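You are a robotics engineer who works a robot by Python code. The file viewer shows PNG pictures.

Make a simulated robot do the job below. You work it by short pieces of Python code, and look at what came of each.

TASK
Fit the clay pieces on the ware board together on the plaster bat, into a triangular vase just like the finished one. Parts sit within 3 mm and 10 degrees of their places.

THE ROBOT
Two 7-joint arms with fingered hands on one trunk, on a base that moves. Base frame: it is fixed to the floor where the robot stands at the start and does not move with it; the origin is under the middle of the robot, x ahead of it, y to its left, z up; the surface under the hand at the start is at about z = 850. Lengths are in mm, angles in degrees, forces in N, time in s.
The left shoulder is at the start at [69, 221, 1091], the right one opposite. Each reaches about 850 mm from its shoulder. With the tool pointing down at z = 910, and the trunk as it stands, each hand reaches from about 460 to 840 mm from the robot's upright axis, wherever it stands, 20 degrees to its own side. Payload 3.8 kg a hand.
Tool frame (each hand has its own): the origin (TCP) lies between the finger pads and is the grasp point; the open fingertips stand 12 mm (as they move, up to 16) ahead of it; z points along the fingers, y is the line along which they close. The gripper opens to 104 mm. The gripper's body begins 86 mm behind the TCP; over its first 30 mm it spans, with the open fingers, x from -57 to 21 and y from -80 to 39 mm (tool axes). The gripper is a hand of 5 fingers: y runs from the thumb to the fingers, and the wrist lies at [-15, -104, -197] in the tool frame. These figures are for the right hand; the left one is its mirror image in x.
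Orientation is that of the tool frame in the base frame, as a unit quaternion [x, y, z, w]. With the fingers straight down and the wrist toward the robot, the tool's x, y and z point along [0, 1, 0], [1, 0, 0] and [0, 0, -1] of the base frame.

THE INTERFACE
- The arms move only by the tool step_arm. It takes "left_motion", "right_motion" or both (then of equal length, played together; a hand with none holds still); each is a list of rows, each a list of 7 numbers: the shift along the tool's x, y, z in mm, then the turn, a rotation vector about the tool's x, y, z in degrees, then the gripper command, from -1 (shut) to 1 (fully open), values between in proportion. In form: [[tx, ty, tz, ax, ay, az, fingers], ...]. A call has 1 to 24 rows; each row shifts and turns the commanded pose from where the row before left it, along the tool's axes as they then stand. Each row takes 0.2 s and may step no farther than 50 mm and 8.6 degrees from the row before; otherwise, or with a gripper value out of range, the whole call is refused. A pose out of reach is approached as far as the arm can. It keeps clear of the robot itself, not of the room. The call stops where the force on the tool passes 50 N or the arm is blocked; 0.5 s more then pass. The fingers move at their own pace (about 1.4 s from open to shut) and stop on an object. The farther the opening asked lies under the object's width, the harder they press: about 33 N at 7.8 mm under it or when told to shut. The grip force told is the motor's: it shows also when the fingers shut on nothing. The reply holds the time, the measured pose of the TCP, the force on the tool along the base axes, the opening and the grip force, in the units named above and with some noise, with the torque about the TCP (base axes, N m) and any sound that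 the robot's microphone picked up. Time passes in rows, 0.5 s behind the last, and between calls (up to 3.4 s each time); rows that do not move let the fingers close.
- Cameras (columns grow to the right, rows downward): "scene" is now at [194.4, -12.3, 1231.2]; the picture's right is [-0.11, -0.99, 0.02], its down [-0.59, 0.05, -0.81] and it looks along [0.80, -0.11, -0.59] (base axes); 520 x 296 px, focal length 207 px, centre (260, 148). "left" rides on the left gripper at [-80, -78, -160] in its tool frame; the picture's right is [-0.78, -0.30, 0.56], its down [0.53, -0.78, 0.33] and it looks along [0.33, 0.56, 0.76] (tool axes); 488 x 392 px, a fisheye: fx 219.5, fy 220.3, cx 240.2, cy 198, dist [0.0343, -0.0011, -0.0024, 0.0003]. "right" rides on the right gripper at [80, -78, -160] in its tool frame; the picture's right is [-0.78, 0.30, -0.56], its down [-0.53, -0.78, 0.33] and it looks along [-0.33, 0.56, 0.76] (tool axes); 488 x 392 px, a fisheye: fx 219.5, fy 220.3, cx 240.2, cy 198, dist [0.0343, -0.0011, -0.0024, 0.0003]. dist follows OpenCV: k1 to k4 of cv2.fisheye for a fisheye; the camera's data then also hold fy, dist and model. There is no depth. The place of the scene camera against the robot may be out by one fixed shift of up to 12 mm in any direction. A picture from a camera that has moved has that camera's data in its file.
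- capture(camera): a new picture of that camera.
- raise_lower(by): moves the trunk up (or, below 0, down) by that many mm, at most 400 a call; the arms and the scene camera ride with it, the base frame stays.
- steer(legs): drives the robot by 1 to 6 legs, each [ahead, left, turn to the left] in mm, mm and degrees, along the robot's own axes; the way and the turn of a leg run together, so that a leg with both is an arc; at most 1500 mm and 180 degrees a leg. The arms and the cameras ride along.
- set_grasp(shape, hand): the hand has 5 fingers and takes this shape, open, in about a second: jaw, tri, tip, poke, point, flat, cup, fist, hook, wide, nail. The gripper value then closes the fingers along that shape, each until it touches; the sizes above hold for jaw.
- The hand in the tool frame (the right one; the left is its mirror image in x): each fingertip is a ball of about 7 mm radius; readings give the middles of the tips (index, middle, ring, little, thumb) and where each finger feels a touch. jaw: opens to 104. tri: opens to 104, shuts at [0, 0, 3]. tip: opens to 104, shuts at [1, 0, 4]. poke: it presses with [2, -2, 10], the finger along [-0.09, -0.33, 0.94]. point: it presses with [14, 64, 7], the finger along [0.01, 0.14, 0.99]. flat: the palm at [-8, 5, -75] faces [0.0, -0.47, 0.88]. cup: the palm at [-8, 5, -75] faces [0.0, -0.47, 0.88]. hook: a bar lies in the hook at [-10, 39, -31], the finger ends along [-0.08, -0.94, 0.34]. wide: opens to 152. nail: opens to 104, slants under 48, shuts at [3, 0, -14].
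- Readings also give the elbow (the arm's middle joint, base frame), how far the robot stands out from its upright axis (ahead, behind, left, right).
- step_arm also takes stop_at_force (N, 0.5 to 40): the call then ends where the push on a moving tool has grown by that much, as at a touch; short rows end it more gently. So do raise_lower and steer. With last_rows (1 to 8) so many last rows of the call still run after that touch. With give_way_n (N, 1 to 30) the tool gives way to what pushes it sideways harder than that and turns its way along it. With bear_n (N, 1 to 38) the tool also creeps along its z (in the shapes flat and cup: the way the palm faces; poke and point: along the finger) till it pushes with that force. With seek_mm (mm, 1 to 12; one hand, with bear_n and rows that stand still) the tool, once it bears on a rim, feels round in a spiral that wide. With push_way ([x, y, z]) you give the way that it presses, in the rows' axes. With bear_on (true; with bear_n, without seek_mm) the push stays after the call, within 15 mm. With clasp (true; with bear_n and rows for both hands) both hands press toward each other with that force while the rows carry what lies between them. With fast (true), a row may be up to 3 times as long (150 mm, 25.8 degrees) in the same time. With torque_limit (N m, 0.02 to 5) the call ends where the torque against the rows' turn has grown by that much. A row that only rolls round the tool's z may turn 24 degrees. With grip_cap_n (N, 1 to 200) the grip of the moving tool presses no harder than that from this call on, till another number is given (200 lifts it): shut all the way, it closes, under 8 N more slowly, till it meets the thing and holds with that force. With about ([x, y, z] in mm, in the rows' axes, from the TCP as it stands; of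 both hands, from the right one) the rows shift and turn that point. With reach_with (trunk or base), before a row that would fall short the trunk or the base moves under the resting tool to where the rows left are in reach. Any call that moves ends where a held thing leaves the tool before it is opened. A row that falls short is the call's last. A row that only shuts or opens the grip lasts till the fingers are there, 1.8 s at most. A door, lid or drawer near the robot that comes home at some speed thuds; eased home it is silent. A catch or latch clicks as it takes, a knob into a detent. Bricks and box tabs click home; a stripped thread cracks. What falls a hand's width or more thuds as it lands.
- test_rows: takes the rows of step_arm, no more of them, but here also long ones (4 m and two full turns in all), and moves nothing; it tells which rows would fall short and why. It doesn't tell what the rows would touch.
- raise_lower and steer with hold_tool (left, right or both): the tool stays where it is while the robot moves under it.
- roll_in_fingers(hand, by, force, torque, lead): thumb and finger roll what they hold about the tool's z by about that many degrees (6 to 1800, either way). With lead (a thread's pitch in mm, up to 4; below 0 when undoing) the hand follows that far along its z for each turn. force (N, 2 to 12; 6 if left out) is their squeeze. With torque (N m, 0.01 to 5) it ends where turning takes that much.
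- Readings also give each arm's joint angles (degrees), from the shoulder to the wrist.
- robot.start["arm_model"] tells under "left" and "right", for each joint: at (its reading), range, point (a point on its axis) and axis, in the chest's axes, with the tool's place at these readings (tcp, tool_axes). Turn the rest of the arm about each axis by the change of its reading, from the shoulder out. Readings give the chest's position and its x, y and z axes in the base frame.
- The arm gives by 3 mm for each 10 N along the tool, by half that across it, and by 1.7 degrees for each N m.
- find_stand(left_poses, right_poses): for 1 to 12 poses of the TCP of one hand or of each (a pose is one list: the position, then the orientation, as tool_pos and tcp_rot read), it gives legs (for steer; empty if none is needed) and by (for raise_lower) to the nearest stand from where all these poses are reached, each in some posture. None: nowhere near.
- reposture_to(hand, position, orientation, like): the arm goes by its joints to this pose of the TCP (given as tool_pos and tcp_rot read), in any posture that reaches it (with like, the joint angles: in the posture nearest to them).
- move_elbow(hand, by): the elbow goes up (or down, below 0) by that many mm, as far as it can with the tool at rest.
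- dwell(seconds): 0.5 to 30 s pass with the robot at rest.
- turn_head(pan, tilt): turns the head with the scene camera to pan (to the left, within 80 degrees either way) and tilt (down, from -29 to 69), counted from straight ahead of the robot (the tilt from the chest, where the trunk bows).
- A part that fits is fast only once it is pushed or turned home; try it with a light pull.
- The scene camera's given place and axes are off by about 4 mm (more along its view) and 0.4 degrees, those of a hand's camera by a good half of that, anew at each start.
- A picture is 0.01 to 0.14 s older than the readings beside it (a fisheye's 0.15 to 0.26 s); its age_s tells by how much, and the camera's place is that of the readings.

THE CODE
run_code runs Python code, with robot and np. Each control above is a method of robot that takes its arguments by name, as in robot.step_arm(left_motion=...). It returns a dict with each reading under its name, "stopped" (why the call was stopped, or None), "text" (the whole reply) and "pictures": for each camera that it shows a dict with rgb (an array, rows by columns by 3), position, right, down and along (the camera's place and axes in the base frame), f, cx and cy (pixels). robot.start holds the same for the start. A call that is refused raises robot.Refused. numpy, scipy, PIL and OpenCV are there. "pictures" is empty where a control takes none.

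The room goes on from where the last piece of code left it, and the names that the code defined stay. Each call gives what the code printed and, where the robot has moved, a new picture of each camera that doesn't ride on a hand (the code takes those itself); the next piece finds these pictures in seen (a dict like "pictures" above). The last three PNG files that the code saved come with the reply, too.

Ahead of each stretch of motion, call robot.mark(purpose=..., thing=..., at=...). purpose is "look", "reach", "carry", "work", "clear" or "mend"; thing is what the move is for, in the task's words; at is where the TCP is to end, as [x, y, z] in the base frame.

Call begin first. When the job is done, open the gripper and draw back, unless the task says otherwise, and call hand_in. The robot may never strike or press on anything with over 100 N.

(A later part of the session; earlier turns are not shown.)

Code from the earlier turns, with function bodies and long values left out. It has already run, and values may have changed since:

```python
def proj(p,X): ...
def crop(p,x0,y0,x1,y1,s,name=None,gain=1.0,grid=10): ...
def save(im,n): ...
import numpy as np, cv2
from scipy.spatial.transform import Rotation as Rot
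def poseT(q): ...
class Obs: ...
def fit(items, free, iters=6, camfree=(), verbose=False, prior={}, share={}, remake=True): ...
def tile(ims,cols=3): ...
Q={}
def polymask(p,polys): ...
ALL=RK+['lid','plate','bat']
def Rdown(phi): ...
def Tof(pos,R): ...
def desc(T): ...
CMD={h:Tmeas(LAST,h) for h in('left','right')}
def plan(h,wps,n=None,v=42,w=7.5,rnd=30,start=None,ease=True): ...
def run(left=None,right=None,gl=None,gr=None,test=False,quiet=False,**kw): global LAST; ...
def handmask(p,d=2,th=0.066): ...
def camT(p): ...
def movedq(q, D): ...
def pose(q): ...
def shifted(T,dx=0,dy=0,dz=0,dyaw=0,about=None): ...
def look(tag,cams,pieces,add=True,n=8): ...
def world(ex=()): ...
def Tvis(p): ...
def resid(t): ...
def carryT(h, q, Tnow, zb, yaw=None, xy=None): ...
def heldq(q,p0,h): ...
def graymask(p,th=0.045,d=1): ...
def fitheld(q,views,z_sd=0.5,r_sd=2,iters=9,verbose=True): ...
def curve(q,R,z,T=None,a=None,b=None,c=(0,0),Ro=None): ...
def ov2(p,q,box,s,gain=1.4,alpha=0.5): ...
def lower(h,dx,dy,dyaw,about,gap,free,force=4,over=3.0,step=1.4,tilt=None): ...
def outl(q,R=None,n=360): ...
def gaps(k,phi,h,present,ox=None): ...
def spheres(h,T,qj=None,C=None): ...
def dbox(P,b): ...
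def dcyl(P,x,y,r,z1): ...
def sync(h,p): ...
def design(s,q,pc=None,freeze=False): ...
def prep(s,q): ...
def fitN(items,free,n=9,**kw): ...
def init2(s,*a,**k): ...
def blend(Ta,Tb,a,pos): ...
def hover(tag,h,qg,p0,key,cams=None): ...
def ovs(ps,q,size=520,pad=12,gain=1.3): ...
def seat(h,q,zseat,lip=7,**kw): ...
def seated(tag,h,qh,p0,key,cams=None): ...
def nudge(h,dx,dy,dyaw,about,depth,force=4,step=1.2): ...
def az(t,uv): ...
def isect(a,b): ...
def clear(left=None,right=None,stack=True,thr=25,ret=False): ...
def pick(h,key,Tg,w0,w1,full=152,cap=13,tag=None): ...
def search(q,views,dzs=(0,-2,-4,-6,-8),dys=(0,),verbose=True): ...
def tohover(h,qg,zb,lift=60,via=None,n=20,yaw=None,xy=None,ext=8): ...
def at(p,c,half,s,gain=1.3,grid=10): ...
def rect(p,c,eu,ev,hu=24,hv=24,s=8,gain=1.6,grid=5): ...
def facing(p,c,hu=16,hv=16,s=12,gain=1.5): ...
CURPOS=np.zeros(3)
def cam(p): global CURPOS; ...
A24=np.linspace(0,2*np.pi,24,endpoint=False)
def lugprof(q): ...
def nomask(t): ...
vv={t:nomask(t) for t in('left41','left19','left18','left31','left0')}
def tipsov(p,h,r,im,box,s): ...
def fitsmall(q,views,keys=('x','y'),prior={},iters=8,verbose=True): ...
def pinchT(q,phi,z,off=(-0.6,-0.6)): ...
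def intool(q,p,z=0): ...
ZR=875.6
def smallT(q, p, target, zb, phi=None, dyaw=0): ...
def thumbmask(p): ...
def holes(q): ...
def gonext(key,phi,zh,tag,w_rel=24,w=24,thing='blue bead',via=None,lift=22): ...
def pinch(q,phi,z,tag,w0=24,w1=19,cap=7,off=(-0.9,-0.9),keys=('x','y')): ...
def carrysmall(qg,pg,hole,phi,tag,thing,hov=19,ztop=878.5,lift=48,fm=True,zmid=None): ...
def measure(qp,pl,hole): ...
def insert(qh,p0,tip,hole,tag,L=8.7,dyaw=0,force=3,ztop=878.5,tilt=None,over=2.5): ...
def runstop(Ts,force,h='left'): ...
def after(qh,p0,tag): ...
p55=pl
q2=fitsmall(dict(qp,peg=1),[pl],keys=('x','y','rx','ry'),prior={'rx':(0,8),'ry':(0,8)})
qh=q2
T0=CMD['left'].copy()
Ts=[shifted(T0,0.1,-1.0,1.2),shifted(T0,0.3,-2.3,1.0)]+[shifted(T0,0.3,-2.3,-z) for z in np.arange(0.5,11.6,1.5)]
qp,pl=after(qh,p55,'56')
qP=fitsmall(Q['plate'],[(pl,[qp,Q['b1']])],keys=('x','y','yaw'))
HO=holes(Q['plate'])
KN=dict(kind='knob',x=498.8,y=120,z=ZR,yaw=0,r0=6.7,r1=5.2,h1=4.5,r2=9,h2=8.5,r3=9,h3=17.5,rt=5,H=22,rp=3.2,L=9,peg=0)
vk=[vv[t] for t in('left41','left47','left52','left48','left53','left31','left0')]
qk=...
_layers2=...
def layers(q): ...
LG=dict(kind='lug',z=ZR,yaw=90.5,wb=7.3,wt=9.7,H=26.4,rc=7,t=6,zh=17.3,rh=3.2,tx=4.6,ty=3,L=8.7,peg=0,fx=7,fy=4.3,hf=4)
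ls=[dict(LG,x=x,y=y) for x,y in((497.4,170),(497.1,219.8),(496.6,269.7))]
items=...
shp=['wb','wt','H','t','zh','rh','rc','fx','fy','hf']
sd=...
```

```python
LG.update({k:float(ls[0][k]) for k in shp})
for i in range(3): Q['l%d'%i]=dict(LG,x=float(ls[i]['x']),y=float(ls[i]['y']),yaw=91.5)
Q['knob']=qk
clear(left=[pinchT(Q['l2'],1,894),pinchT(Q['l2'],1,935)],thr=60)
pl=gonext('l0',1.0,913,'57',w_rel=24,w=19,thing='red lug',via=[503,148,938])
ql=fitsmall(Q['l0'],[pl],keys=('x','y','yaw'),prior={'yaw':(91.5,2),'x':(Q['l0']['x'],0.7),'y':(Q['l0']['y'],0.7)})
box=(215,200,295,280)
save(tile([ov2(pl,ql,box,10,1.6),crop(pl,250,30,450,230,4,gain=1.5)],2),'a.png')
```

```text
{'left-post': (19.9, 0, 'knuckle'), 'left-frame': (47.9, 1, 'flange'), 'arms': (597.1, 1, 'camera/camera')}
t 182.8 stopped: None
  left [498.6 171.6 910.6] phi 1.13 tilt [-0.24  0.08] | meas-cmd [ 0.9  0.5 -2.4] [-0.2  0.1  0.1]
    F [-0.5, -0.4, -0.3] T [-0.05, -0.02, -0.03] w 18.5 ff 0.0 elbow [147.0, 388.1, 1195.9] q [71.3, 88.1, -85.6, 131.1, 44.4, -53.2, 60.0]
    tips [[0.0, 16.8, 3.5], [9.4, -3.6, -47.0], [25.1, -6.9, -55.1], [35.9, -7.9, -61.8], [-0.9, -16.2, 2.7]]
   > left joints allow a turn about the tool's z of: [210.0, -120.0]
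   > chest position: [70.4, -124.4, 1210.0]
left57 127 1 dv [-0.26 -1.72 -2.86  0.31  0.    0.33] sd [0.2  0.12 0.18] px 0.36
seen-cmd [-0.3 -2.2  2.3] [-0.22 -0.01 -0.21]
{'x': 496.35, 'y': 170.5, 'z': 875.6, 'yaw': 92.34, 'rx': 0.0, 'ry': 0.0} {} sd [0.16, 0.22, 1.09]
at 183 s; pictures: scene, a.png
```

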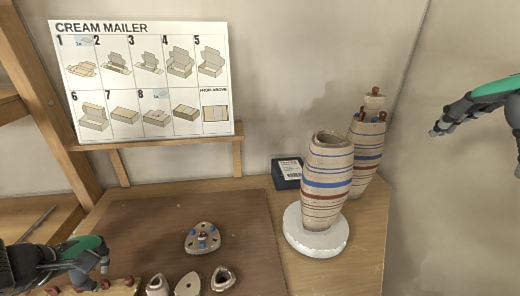

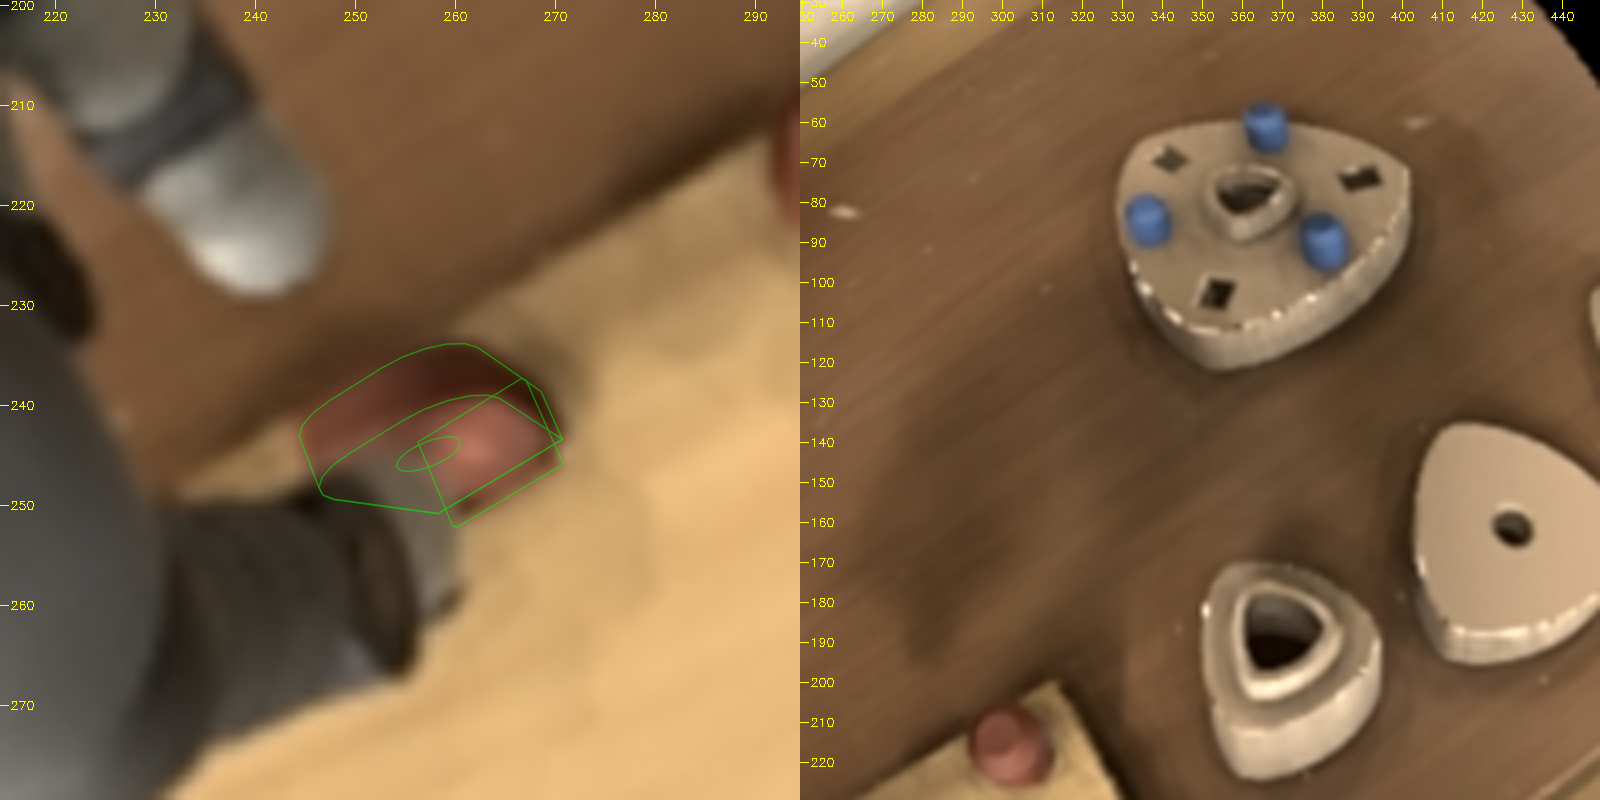

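```python
pg=pinch(ql,1.5,894.2,'58',w0=19,w1=12,cap=8,off=(-0.8,-0.3))
FL=[[(240,243),(246,237),(252,236),(257,240),(260,247),(260,258),(240,258)],[(231,225),(244,217),(252,226),(251,230),(243,234),(238,234)]]
pg['mask']|=polymask(pg,FL)
qg=fitsmall(ql,[pg],keys=('x','y','yaw','rx','ry'),prior={'yaw':(91.5,3),'rx':(0,3),'ry':(0,3)}); print(intool(qg,pg,15.3))
box=(225,210,285,270)
save(tile([ov2(pg,qg,box,13,1.8),crop(pg,*box,13,gain=2)],2),'a.png')
```

```text
t 185.6 stopped: None
  left [497.4 172.3 892.4] phi 1.46 tilt [-0.08  0.08] | meas-cmd [ 0.8  1.  -1.8] [-0.1  0.1 -0. ]
    F [0.3, 0.0, -0.4] T [0.01, 0.06, -0.03] w 7.9 ff 8.0 elbow [152.0, 388.1, 1189.0] q [69.2, 86.9, -86.9, 129.9, 40.5, -51.8, 62.7]
    tips [[-0.8, 8.8, 3.0], [9.4, -2.7, -54.8], [24.4, -7.2, -63.5], [36.0, -7.6, -67.2], [0.3, -7.7, 1.3]]
   > left_touch: [[-0.9, 3.6, 3.1], -, -, -, [-0.9, -2.8, 2.2]]
   > left joints allow a turn about the tool's z of: [210.0, -120.0]
   > chest position: [70.4, -124.5, 1210.0]
left58 119 1 dv [ 0.66 -0.42 -0.81 -0.09 -0.06 -0.02] sd [0.19 0.12 0.18] px 0.41
seen-cmd [ 0.5 -0.1 -0.5] [-0.05  0.05  0.08]
{'x': 496.32, 'y': 170.42, 'z': 875.6, 'yaw': 91.75, 'rx': 0.21, 'ry': 1.62} {} sd [0.34, 0.24, 1.91, 1.79, 1.56]
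[-0.78 -0.41  2.83]
at 186 s; pictures: scene, a.png
```

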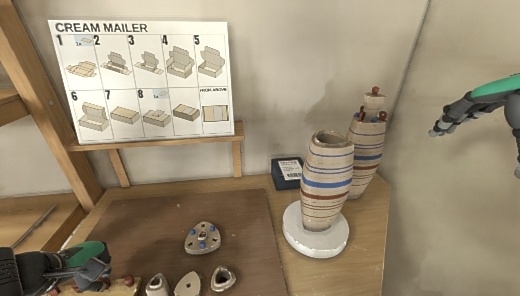

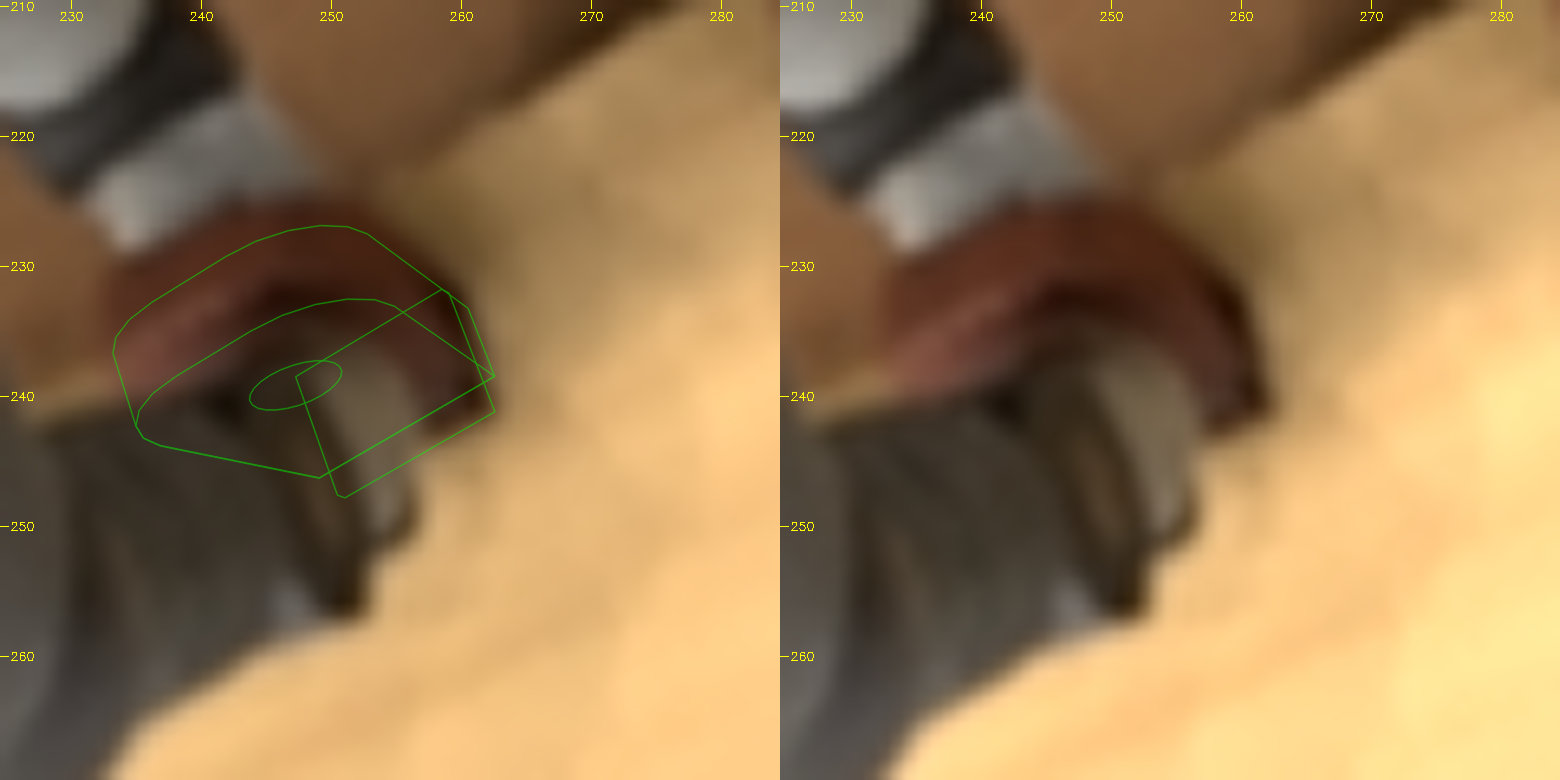

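```python
FL=[[(226,242),(240,239),(244,235),(249,233),(254,235),(257,240),(259,252),(252,260),(226,262)]]
def lugmask(p): p['mask']=(handmask(p,1)&~polymask(p,[[(228,222),(266,222),(266,246),(228,246)]]))|polymask(p,FL)
lugmask(pg)
qg=fitsmall(dict(qg,ry=4),[pg],keys=('x','y','yaw','rx','ry'),prior={'yaw':(91.5,3),'rx':(0,4),'ry':(0,5)}); print(intool(qg,pg,15.3),intool(qg,pg,-8.7))
im0=ov2(pg,qg,box,13,1.8)
phi=1.5+(Q['plate']['yaw']-qg['yaw']); print(phi)
qp,pl=carrysmall(qg,pg,HO['sl0'],phi,'59','red lug',hov=19,lift=48,fm=False); lugmask(pl)
qh=fitsmall(dict(qp,peg=1),[pl],keys=('x','y','yaw','rx','ry','L'),prior={'yaw':(qp['yaw'],4),'rx':(qp['rx'],5),'ry':(qp['ry'],5),'L':(8.7,1)}); print(intool(qh,pl,15.3),intool(qh,pl,-8.7))
save(tile([im0,ov2(pl,qh,box,13,1.8),crop(pl,*box,13,gain=1.8),ovs([pl],Q['plate'],780,10,1.5)[0]],2),'a.png')
```

```text
{'x': 496.47, 'y': 170.28, 'z': 875.6, 'yaw': 89.29, 'rx': -1.67, 'ry': 10.55} {} sd [0.32, 0.27, 1.78, 1.83, 1.24]
[-0.5   2.12  3.09] [-1.05 -2.27 26.68]
-82.47329937502107
t 190.0 stopped: None
  left [640.2 -18.8 913.2] phi -82.43 tilt [-0.35  0.09] | meas-cmd [ 1.9  0.6 -2.4] [-0.4  0.1  0. ]
    F [0.5, -0.2, 0.2] T [-0.03, 0.0, 0.01] w 7.9 ff 8.2 elbow [354.1, 247.5, 1138.1] q [77.5, 36.2, -79.0, 71.0, 107.3, -63.2, -57.0]
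    tips [[-0.8, 8.8, 3.0], [9.2, -2.6, -59.1], [25.1, -3.5, -65.9], [36.9, -5.6, -69.6], [0.3, -7.7, 1.3]]
   > left_touch: [[-0.8, 3.9, 2.5], -, -, -, [-0.7, -3.8, 2.2]]
   > left joints allow a turn about the tool's z of: [50.0, -200.0]
   > chest position: [69.2, -124.8, 1210.2]
left59 171 1 dv [-2.32 -0.07 -1.09  0.16  0.17  0.07] sd [0.11 0.1  0.05] px 0.41
seen-cmd [ 0.2  1.8 -0.8] [-0.19  0.2  -0.01]
pred {'x': 637.55, 'y': -17.15, 'z': 896.72, 'yaw': 5.21, 'rx': 10.09, 'ry': 2.89}
{'x': 636.5, 'y': -17.98, 'z': 896.72, 'yaw': 0.24, 'rx': 6.37, 'ry': 5.73} {'L': 8.75} sd [0.44, 0.4, 2.02, 1.1, 1.56, 0.89]
[-0.77  1.93  3.01] [-2.7  -1.09 26.74]
at 190 s; pictures: scene, a.png
```

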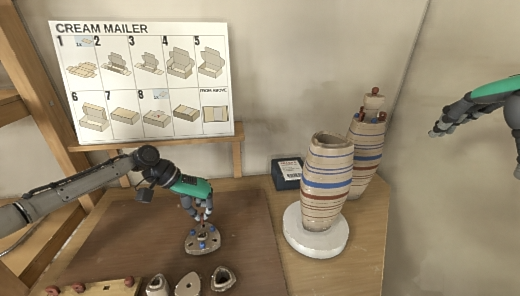

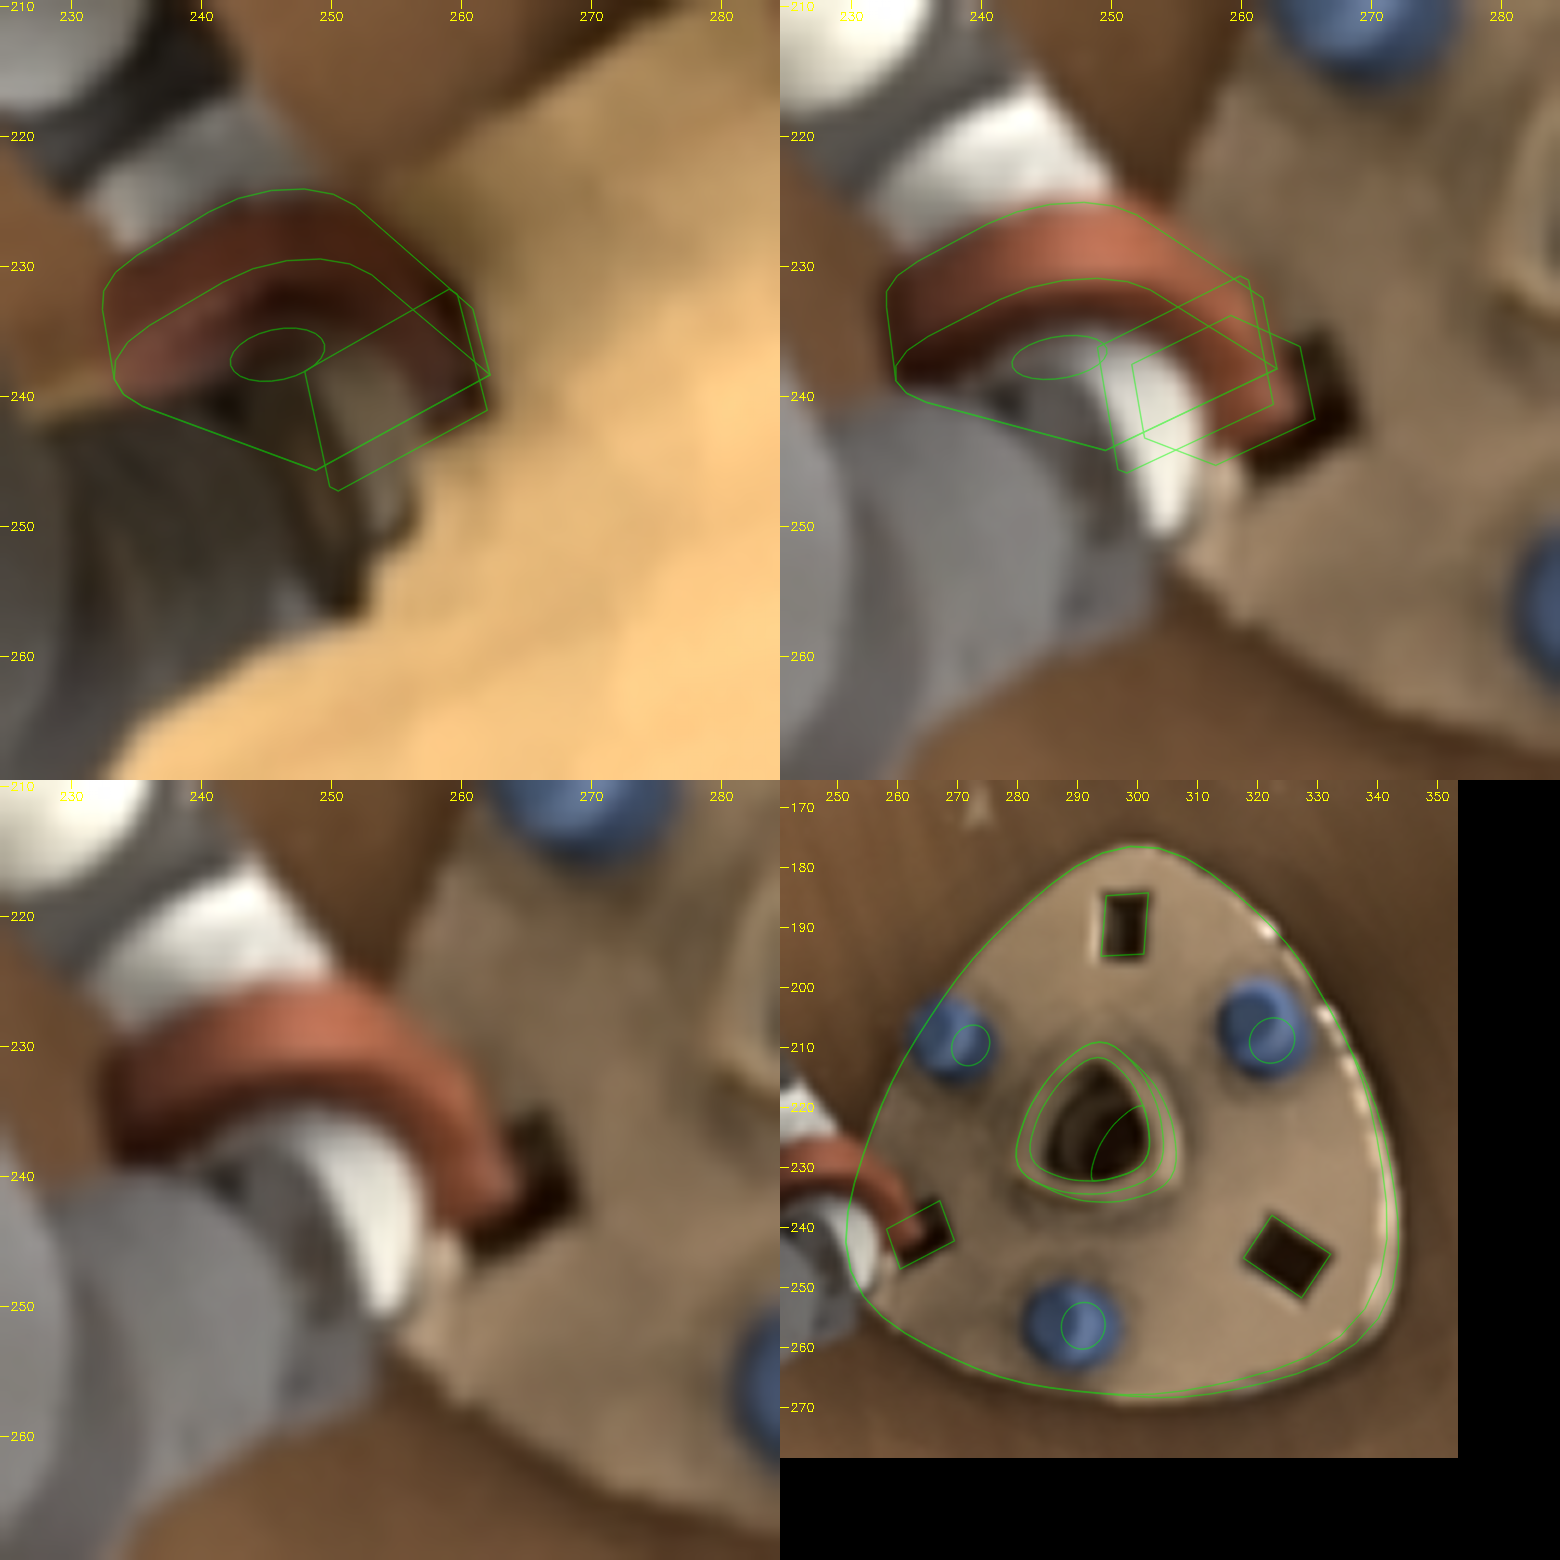

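```python
def plateat(p,extra=()):
    occ=[Q[k] for k in ALL if k[0] in 'bl' and k[1].isdigit()]+list(extra)
    q=fitsmall(Q['plate'],[(p,occ)],keys=('x','y','yaw')); return q,holes(q)
def tipof(q,L=8.7): return (poseT(q)@[0,0,-L,1])[:3]
def approach(qh,p0,tip,hole,dyaw,tilt,tag,above=2.5,ztop=878.5):
    T0=CMD['left'].copy(); R=Rot.from_rotvec([tilt[0],tilt[1],0],degrees=True).as_matrix(); R=Rot.from_euler('z',dyaw,degrees=True).as_matrix()@R
    tip=np.array(tip,float); new=np.array([hole[0],hole[1],ztop+above]); Tv=Tvis(p0)
    D=Tof(new-R@tip,R); T1=D@Tv; T1[:3,:3]=R@T0[:3,:3]
    Ts=[blend(T0,T1,a,T0[:3,3]*(1-b)+T1[:3,3]*b) for a,b in((0.45,0.35),(0.85,0.75),(1,1),(1,1))]
    r=run(left=Ts)
    p=look(tag,('left',),world())[0]; p['mask']=handmask(p,1); sync('left',p)
    qp=movedq(qh,camT(p)@np.linalg.inv(camT(p0))); print('pred',pose(qp),tipof(qp).round(1)); return qp,p
def slotview(p,q,qP,key,s=18,bx=(230,216,276,256)):
    im=ov2(p,q,bx,s,1.7); T=poseT(qP); a=np.radians({'sl0':0,'sl2':120,'sl1':240}[key]); c,sn=np.cos(a),np.sin(a)
    o=np.array([[qP['rl']+sx*qP['hx'],sy*qP['hy']] for sx,sy in[(1,1),(1,-1),(-1,-1),(-1,1)]])@np.array([[c,sn],[-sn,c]])
    X=np.c_[o,np.full(4,qP['H'])]@T[:3,:3].T+T[:3,3]
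    cv2.polylines(im,[np.round((proj(cam(p),X)-bx[:2]+.5)*s).astype(np.int32)],True,(255,255,0),1,cv2.LINE_AA)
    return tile([im,crop(p,*bx,s,gain=1.8)],2)
qP,ho=plateat(pl,[qh]); tip=tipof(qh); print(tip,ho['sl0']); p59=pl
qh.update(yaw=2.0)
qp,pl=approach(qh,p59,tip+[0.4,0,0],ho['sl0'],qP['yaw']-2.3,(-6,-3.5),'60'); lugmask(pl)
qP,ho=plateat(pl,[qp])
q2=fitsmall(qp,[pl],keys=('x','y','yaw','rx','ry','tx','ty'),prior={'yaw':(qp['yaw'],3),'rx':(qp['rx'],3),'ry':(qp['ry'],3),'tx':(4.5,0.3),'ty':(2.9,0.3)}); print(tipof(q2),ho['sl0'])
save(slotview(pl,q2,qP,'sl0'),'a.png')
```

```text
{'x': 601.48, 'y': -21.92, 'z': 862.21, 'yaw': 5.21, 'rx': 0.0, 'ry': 0.0} {} sd [0.07, 0.08, 0.13]
[635.63622503 -17.01431014 888.11882747] [637.30528727 -18.64815352 878.53061829]
t 190.9 stopped: None
  left [639.8 -17.3 906.4] phi -79.34 tilt [-5.76 -3.65] | meas-cmd [ 1.7 -0.9 -1.4] [0.  0.2 0.4]
    F [0.0, -1.4, -0.2] T [0.01, -0.03, -0.03] w 7.9 ff 8.1 elbow [339.1, 264.2, 1130.3] q [74.4, 41.0, -78.1, 76.0, 110.1, -55.0, -58.6]
    tips [[-0.8, 8.8, 3.0], [9.2, -2.6, -59.1], [25.1, -3.5, -65.9], [36.9, -5.6, -69.6], [0.3, -7.7, 1.3]]
   > left_touch: [[-1.6, 4.2, 2.9], -, -, -, [-1.0, -2.7, 2.8]]
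   > left joints allow a turn about the tool's z of: [60.0, -220.0]
   > chest position: [71.7, -124.8, 1209.5]
left60 160 1 dv [-3.05 -0.4  -0.89 -0.01  0.82  0.59] sd [0.1  0.1  0.05] px 0.51
seen-cmd [ 0.3  0.2 -0. ] [ 0.59  0.58 -0.29]
pred {'x': 637.42, 'y': -18.27, 'z': 889.61, 'yaw': 4.57, 'rx': 1.06, 'ry': 2.64} [637.  -18.1 880.9]
{'x': 601.41, 'y': -21.57, 'z': 862.21, 'yaw': 5.4, 'rx': 0.0, 'ry': 0.0} {} sd [0.07, 0.08, 0.14]
{'x': 637.4, 'y': -18.22, 'z': 889.61, 'yaw': 2.8, 'rx': 0.86, 'ry': 3.36} {'tx': 4.5, 'ty': 2.88} sd [0.42, 0.33, 1.87, 0.88, 1.41, 0.29, 0.28]
[636.89488824 -18.08983312 880.9291505 ] [637.22180632 -18.18755137 878.53061829]
at 191 s; pictures: scene, a.png
```

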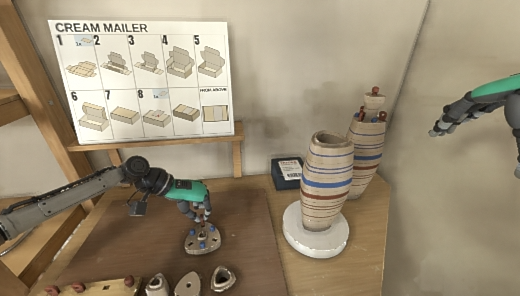

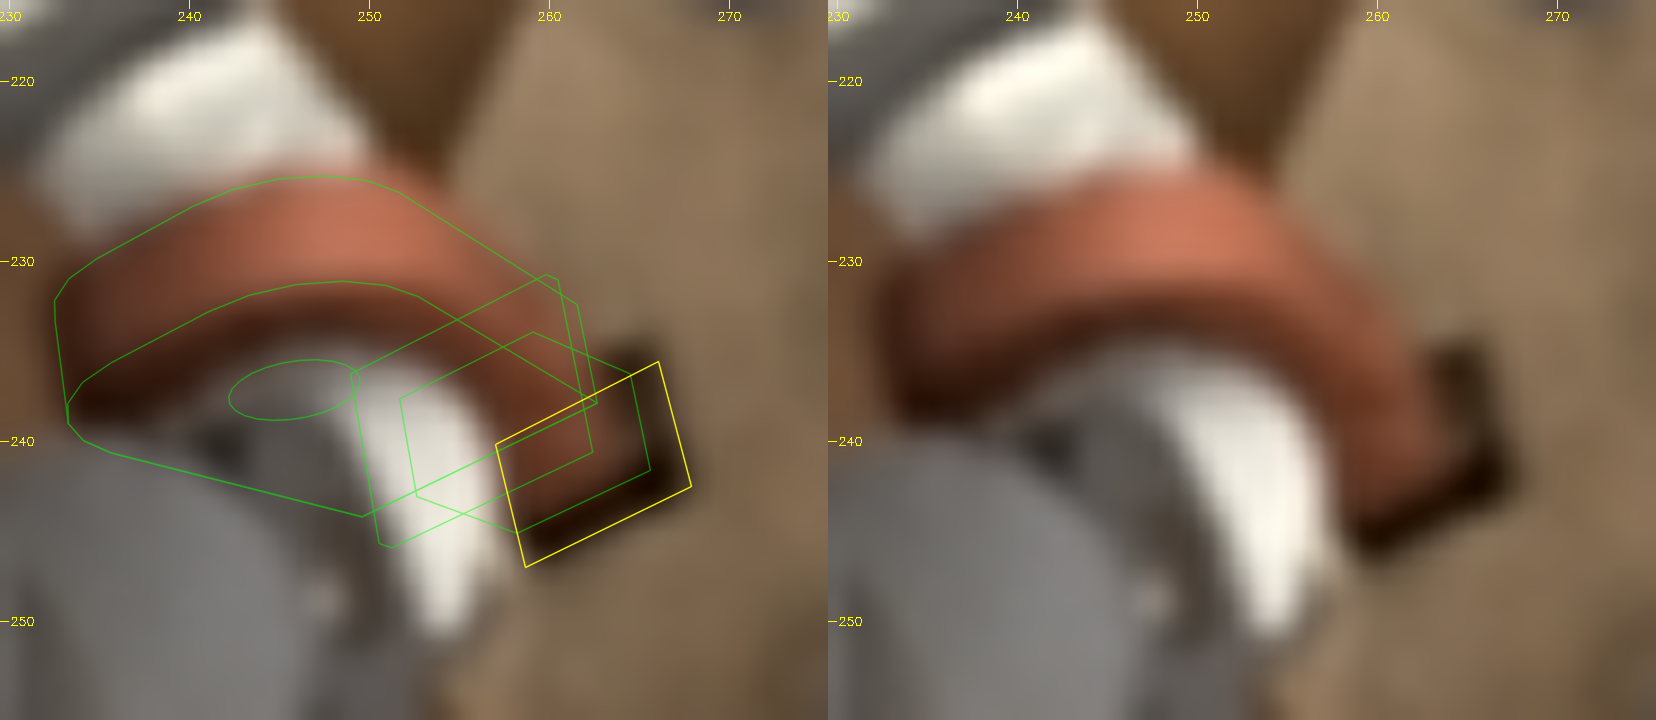

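```python
p60=pl; qh=q2
T0=CMD['left'].copy(); Ts=[shifted(T0,-0.4,0,-z) for z in np.arange(1.5,15.1,1.5)]
r=runstop(Ts,3.5)
box=(225,210,285,270)
qp,pl=after(qh,p60,'61')
```

```text
t 193.6 stopped: stopped in row 10 (left hand): the force on the tool changed by as much as was asked; the commanded pose now lies on the row's line, as far along as the tool got
  left [638.6 -16.8 894. ] phi -79.34 tilt [-5.76 -3.65] | meas-cmd [ 0.7 -0.5  1.3] [0.  0.2 0.4]
    F [0.4, -0.4, 1.3] T [-0.01, 0.01, 0.01] w 7.9 ff 8.0 elbow [338.6, 265.4, 1124.7] q [72.9, 40.8, -77.9, 75.5, 109.8, -54.4, -59.6]
    tips [[-0.8, 8.8, 3.0], [9.2, -2.6, -59.1], [25.1, -3.5, -65.9], [36.9, -5.6, -69.6], [0.3, -7.7, 1.3]]
   > left_touch: [[-0.7, 4.2, 3.0], -, -, -, [0.1, -3.3, 2.9]]
   > left joints allow a turn about the tool's z of: [60.0, -220.0]
   > chest position: [71.7, -124.8, 1209.5]
   > stopped in row 10 (left hand): the force on the tool changed by as much as was asked; the commanded pose now lies on the row's line, as far along as the tool got
down 12.4
left61 169 1 dv [-2.45 -0.39 -0.07 -0.05  0.05 -0.  ] sd [0.09 0.09 0.05] px 0.51
seen-cmd [0.2 0.8 0.1] [-0.03  0.29  0.32]
{'x': 637.21, 'y': -17.72, 'z': 877.64, 'yaw': 3.39, 'rx': 0.22, 'ry': 3.07}
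at 194 s; pictures: scene, a.png
```

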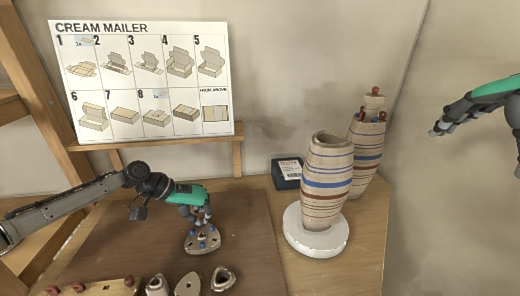

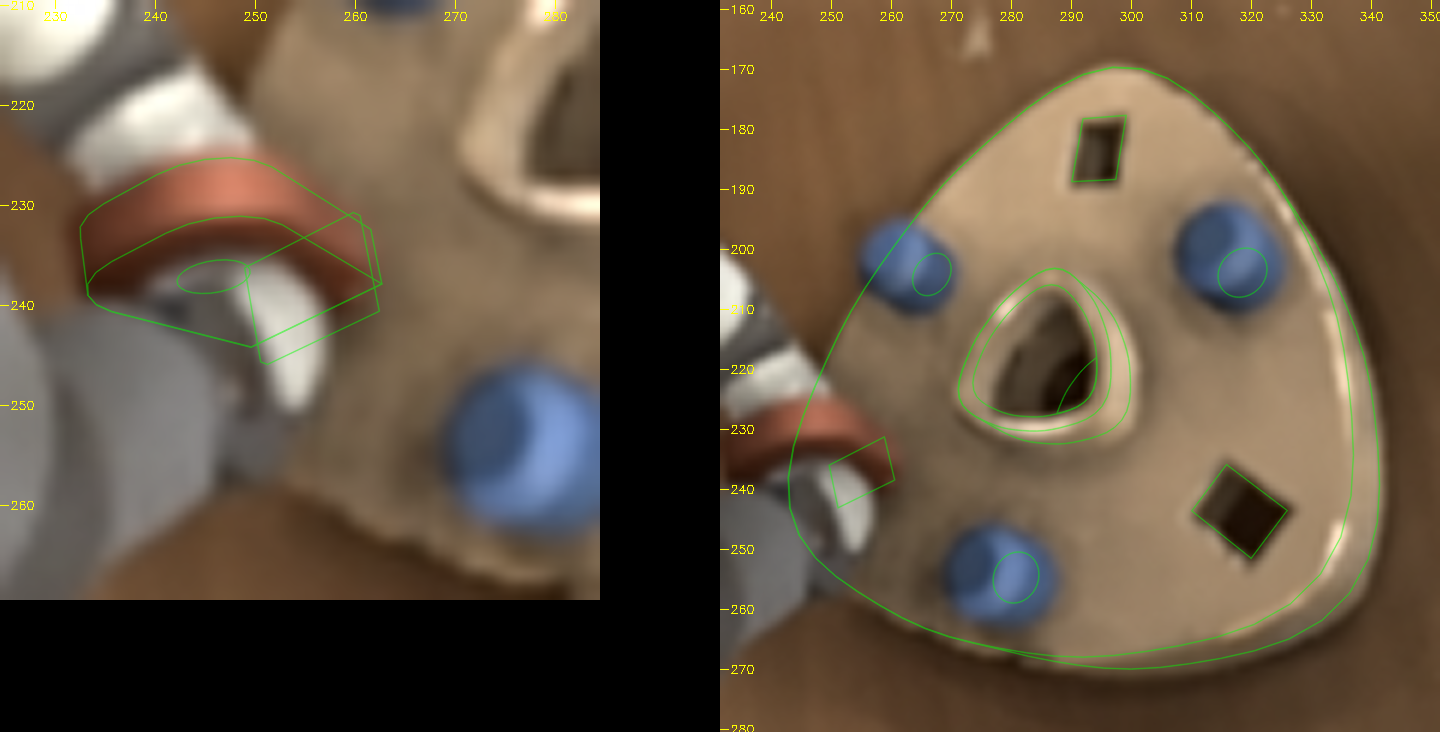

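```python
Q['plate'].update(x=qP['x'],y=qP['y']-0.2,yaw=qP['yaw']); HO=holes(Q['plate'])
Q['l0']=dict(qp,z=878.5,peg=0,x=HO['sl0'][0],y=HO['sl0'][1],yaw=qP['yaw'],rx=0,ry=0); ALL.insert(0,'l0')
PT=-5.
def pinchT(q,phi,z,off=(-0.6,-0.6)):
    R=Rdown(phi)@Rot.from_euler('x',PT,degrees=True).as_matrix(); return Tof(np.array([q['x'],q['y'],z])-R@np.array([off[0],off[1],0]),R)
print(desc(pinchT(Q['l1'],-80,900)))
def carrysmall(qg,pg,hole,yaw,tag,thing,hov=19,ztop=878.5,lift=48,zmid=None):
    T0=CMD['left'].copy(); Tv=Tvis(pg); Tv[:3,:3]=T0[:3,:3]
    Th=poseT(dict(x=hole[0],y=hole[1],z=ztop+hov,yaw=yaw))@np.linalg.inv(poseT(qg))@Tv
    robot.mark(purpose='carry',thing=thing,at=[float(v) for v in shifted(Th,0,0,-hov)[:3,3]])
    d=(Th[:3,3]-T0[:3,3])[:2]; d/=np.linalg.norm(d)
    up=[shifted(T0,0,0,z) for z in(5,13,22)]
    zm=T0[2,3]+lift if zmid is None else zmid
    Ts=up+plan('left',[shifted(T0,4*d[0],4*d[1],lift),blend(T0,Th,0.9,np.r_[Th[:2,3]-d*26,max(Th[2,3]+20,zm)]),Th],start=up[-1],rnd=15)+[Th]*2
    r=run(left=Ts)
    p=look(tag,('left',),world())[0]; p['mask']=handmask(p,1); sync('left',p)
    qp=movedq(qg,camT(p)@np.linalg.inv(camT(pg))); print('pred',pose(qp)); return qp,p
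pl=gonext('l1',4.5,913,'62',w_rel=19,w=19,thing='red lug',via=[512,200,938],lift=26)
ql=fitsmall(Q['l1'],[pl],keys=('x','y','yaw'),prior={'yaw':(91.5,2),'x':(Q['l1']['x'],0.7),'y':(Q['l1']['y'],0.7)})
save(tile([ov2(pl,ql,(215,200,295,280),10,1.6),crop(pl,250,10,450,210,4,gain=1.5)],2),'a.png')
```

```text
[497.37 219.79 900.05] phi -80.00 tilt [-4.92 -0.87]
t 198.4 stopped: None
  left [498.8 219.7 912. ] phi 4.39 tilt [ 0.28 -5.1 ] | meas-cmd [ 1.6 -1.2 -1.1] [-0.1 -0.1 -0.1]
    F [0.7, -0.3, 0.2] T [-0.03, 0.0, 0.0] w 21.1 ff 0.0 elbow [116.6, 393.3, 1208.5] q [67.6, 95.2, -85.5, 130.3, 37.7, -44.7, 63.7]
    tips [[0.0, 16.9, 3.8], [7.2, -4.5, -48.3], [24.6, -7.9, -54.6], [35.5, -8.5, -61.7], [0.4, -17.3, 2.9]]
   > left joints allow a turn about the tool's z of: [20.0, -120.0]
   > chest position: [71.0, -124.5, 1212.8]
left62 122 1 dv [-0.92 -0.77 -0.69 -0.05  0.03 -0.02] sd [0.21 0.12 0.19] px 0.56
seen-cmd [ 0.9 -3.1 -1. ] [-0.24  0.05  0.06]
{'x': 495.72, 'y': 220.37, 'z': 875.6, 'yaw': 92.64, 'rx': 0.0, 'ry': 0.0} {} sd [0.17, 0.25, 1.3]
at 198 s; pictures: scene, a.png
```

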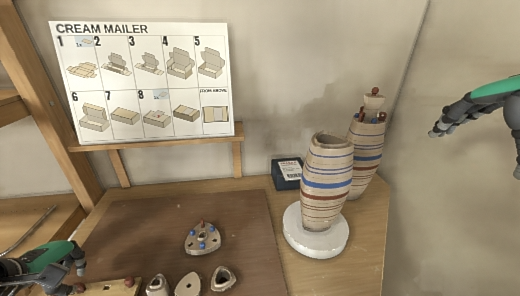

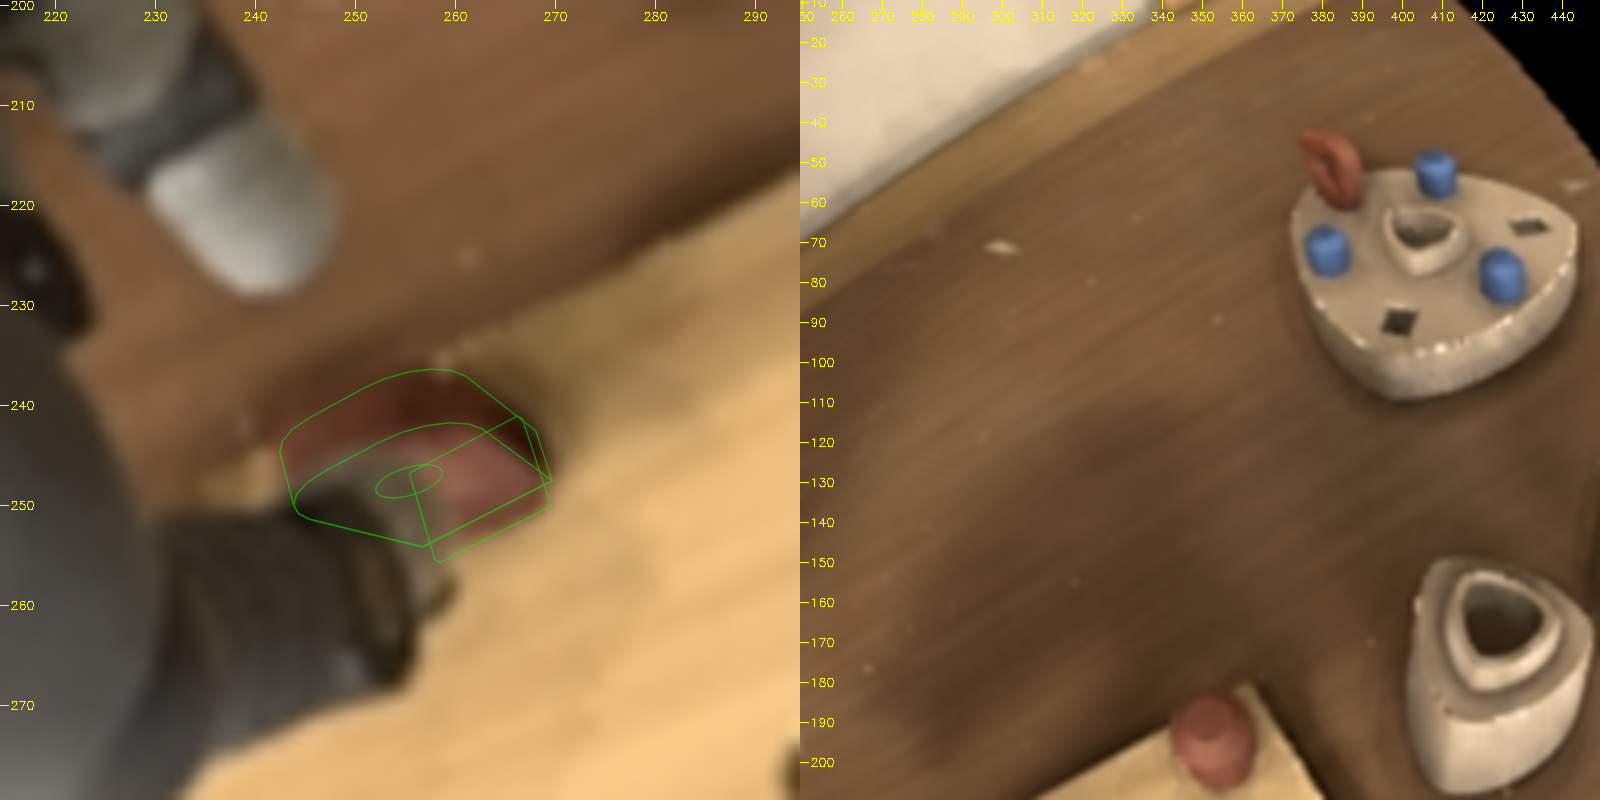

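```python
pg=pinch(ql,4.5,894.2,'63',w0=19,w1=12,cap=8,off=(-0.7,1.5)); lugmask(pg)
qg=fitsmall(ql,[pg],keys=('x','y','yaw','rx','ry'),prior={'yaw':(92,2),'rx':(0,3),'ry':(0,4)}); print(intool(qg,pg,15.3),intool(qg,pg,-8.7))
save(tile([ov2(pg,qg,box,13,1.8),crop(pg,*box,13,gain=2)],2),'a.png')
```

```text
t 201.0 stopped: None
  left [493.6 223.  891.4] phi 4.79 tilt [ 0.29 -4.94] | meas-cmd [-0.6  2.1 -2.7] [-0.1  0.   0.3]
    F [0.7, 0.3, 0.5] T [0.01, 0.01, 0.02] w 3.3 ff 7.9 elbow [116.2, 389.8, 1209.0] q [65.7, 94.8, -87.4, 129.5, 33.1, -42.9, 67.2]
    tips [[-2.5, 7.5, 4.2], [9.0, -3.1, -54.3], [24.7, -6.3, -61.2], [35.7, -8.0, -66.5], [-0.5, -9.7, 2.9]]
   > left_touch: [[-0.6, 3.4, 4.2], -, -, -, [-2.1, -4.0, 1.8]]
   > left joints allow a turn about the tool's z of: [20.0, -120.0]
   > chest position: [71.2, -124.5, 1212.8]
left63 112 6 dv [-0.54 -0.09 -0.67  0.   -0.07  0.14] sd [0.22 0.13 0.24] px 0.57
seen-cmd [-0.5  0.5 -1.2] [-0.22  0.04  0.33]
{'x': 495.18, 'y': 220.19, 'z': 875.6, 'yaw': 92.75, 'rx': -0.46, 'ry': 0.99} {} sd [0.37, 0.28, 1.72, 1.99, 1.29]
[-1.27  1.53  2.13] [-1.34 -0.96 26.  ]
at 201 s; pictures: scene, a.png
```

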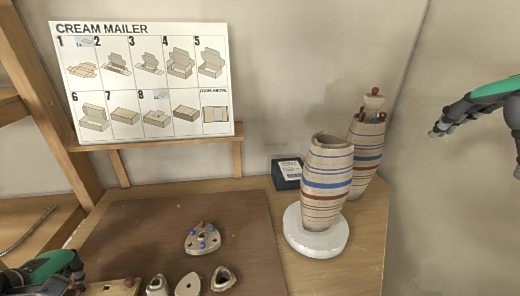

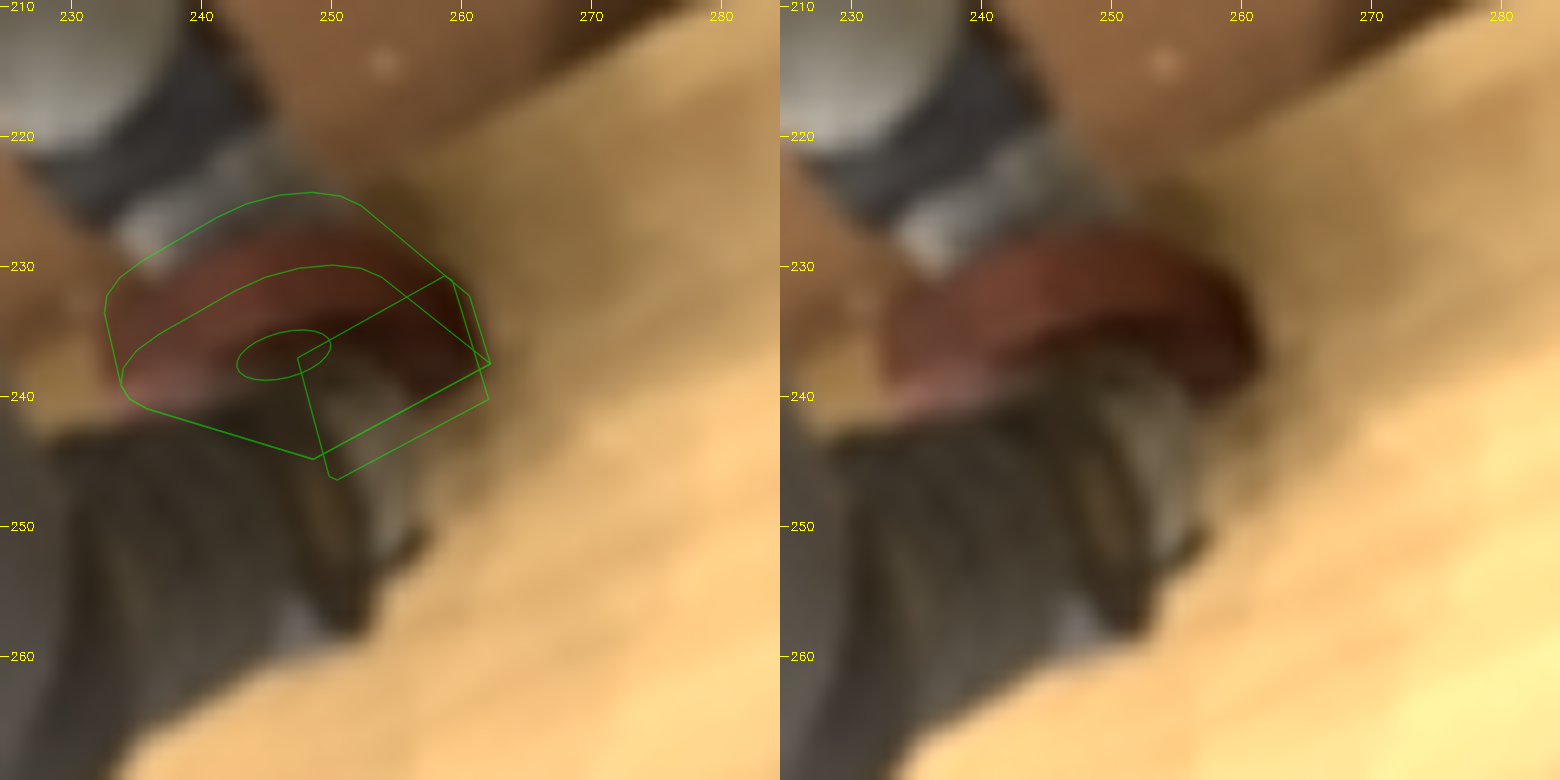

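```python
def cost(q,views):
    c=0
    for p in views:
        o=Obs(p,q); o.prep(q); c+=np.log(np.mean(np.minimum(np.linalg.norm(o.r,axis=1),30)))
    return c
def lugfit(q,p,peg,piv=0,tilts=(-10,-5,0,5),shifts=(0,),ysd=3):
    res=[]; T=poseT(q)
    for a in tilts:
      for sh in shifts:
        c=(T@[0,0,piv,1])[:3]; R=Rot.from_rotvec(T[:3,0]*a,degrees=True).as_matrix(); q1=movedq(dict(q,peg=peg),Tof(c-R@c+T[:3,1]*sh,R))
        q2=fitsmall(q1,[p],keys=('x','y','yaw','rx','ry'),prior={'yaw':(q['yaw'],ysd),'rx':(q1['rx'],4),'ry':(q1['ry'],4)},iters=6,verbose=False); res.append((cost(q2,[p]),q2))
        print(a,sh,pose(q2),round(res[-1][0],3))
    return min(res,key=lambda a:a[0])[1]
qg=lugfit(ql,pg,0); print(intool(qg,pg,15.3),intool(qg,pg,-8.7))
save(ov2(pg,qg,box,13,1.8),'a.png')
```

```text
-10 0 {'x': 496.06, 'y': 220.37, 'z': 875.6, 'yaw': 88.92, 'rx': -0.58, 'ry': -6.48} 2.096
-5 0 {'x': 495.89, 'y': 220.28, 'z': 875.6, 'yaw': 89.19, 'rx': -1.8, 'ry': -5.31} 2.155
0 0 {'x': 495.03, 'y': 220.19, 'z': 875.6, 'yaw': 93.63, 'rx': -0.48, 'ry': 1.13} 2.216
5 0 {'x': 495.79, 'y': 220.18, 'z': 875.6, 'yaw': 91.16, 'rx': 0.25, 'ry': 8.05} 2.288
[-0.97  0.44  2.13] [-1.35  1.06 26.12]
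at 201 s; pictures: a.png
```

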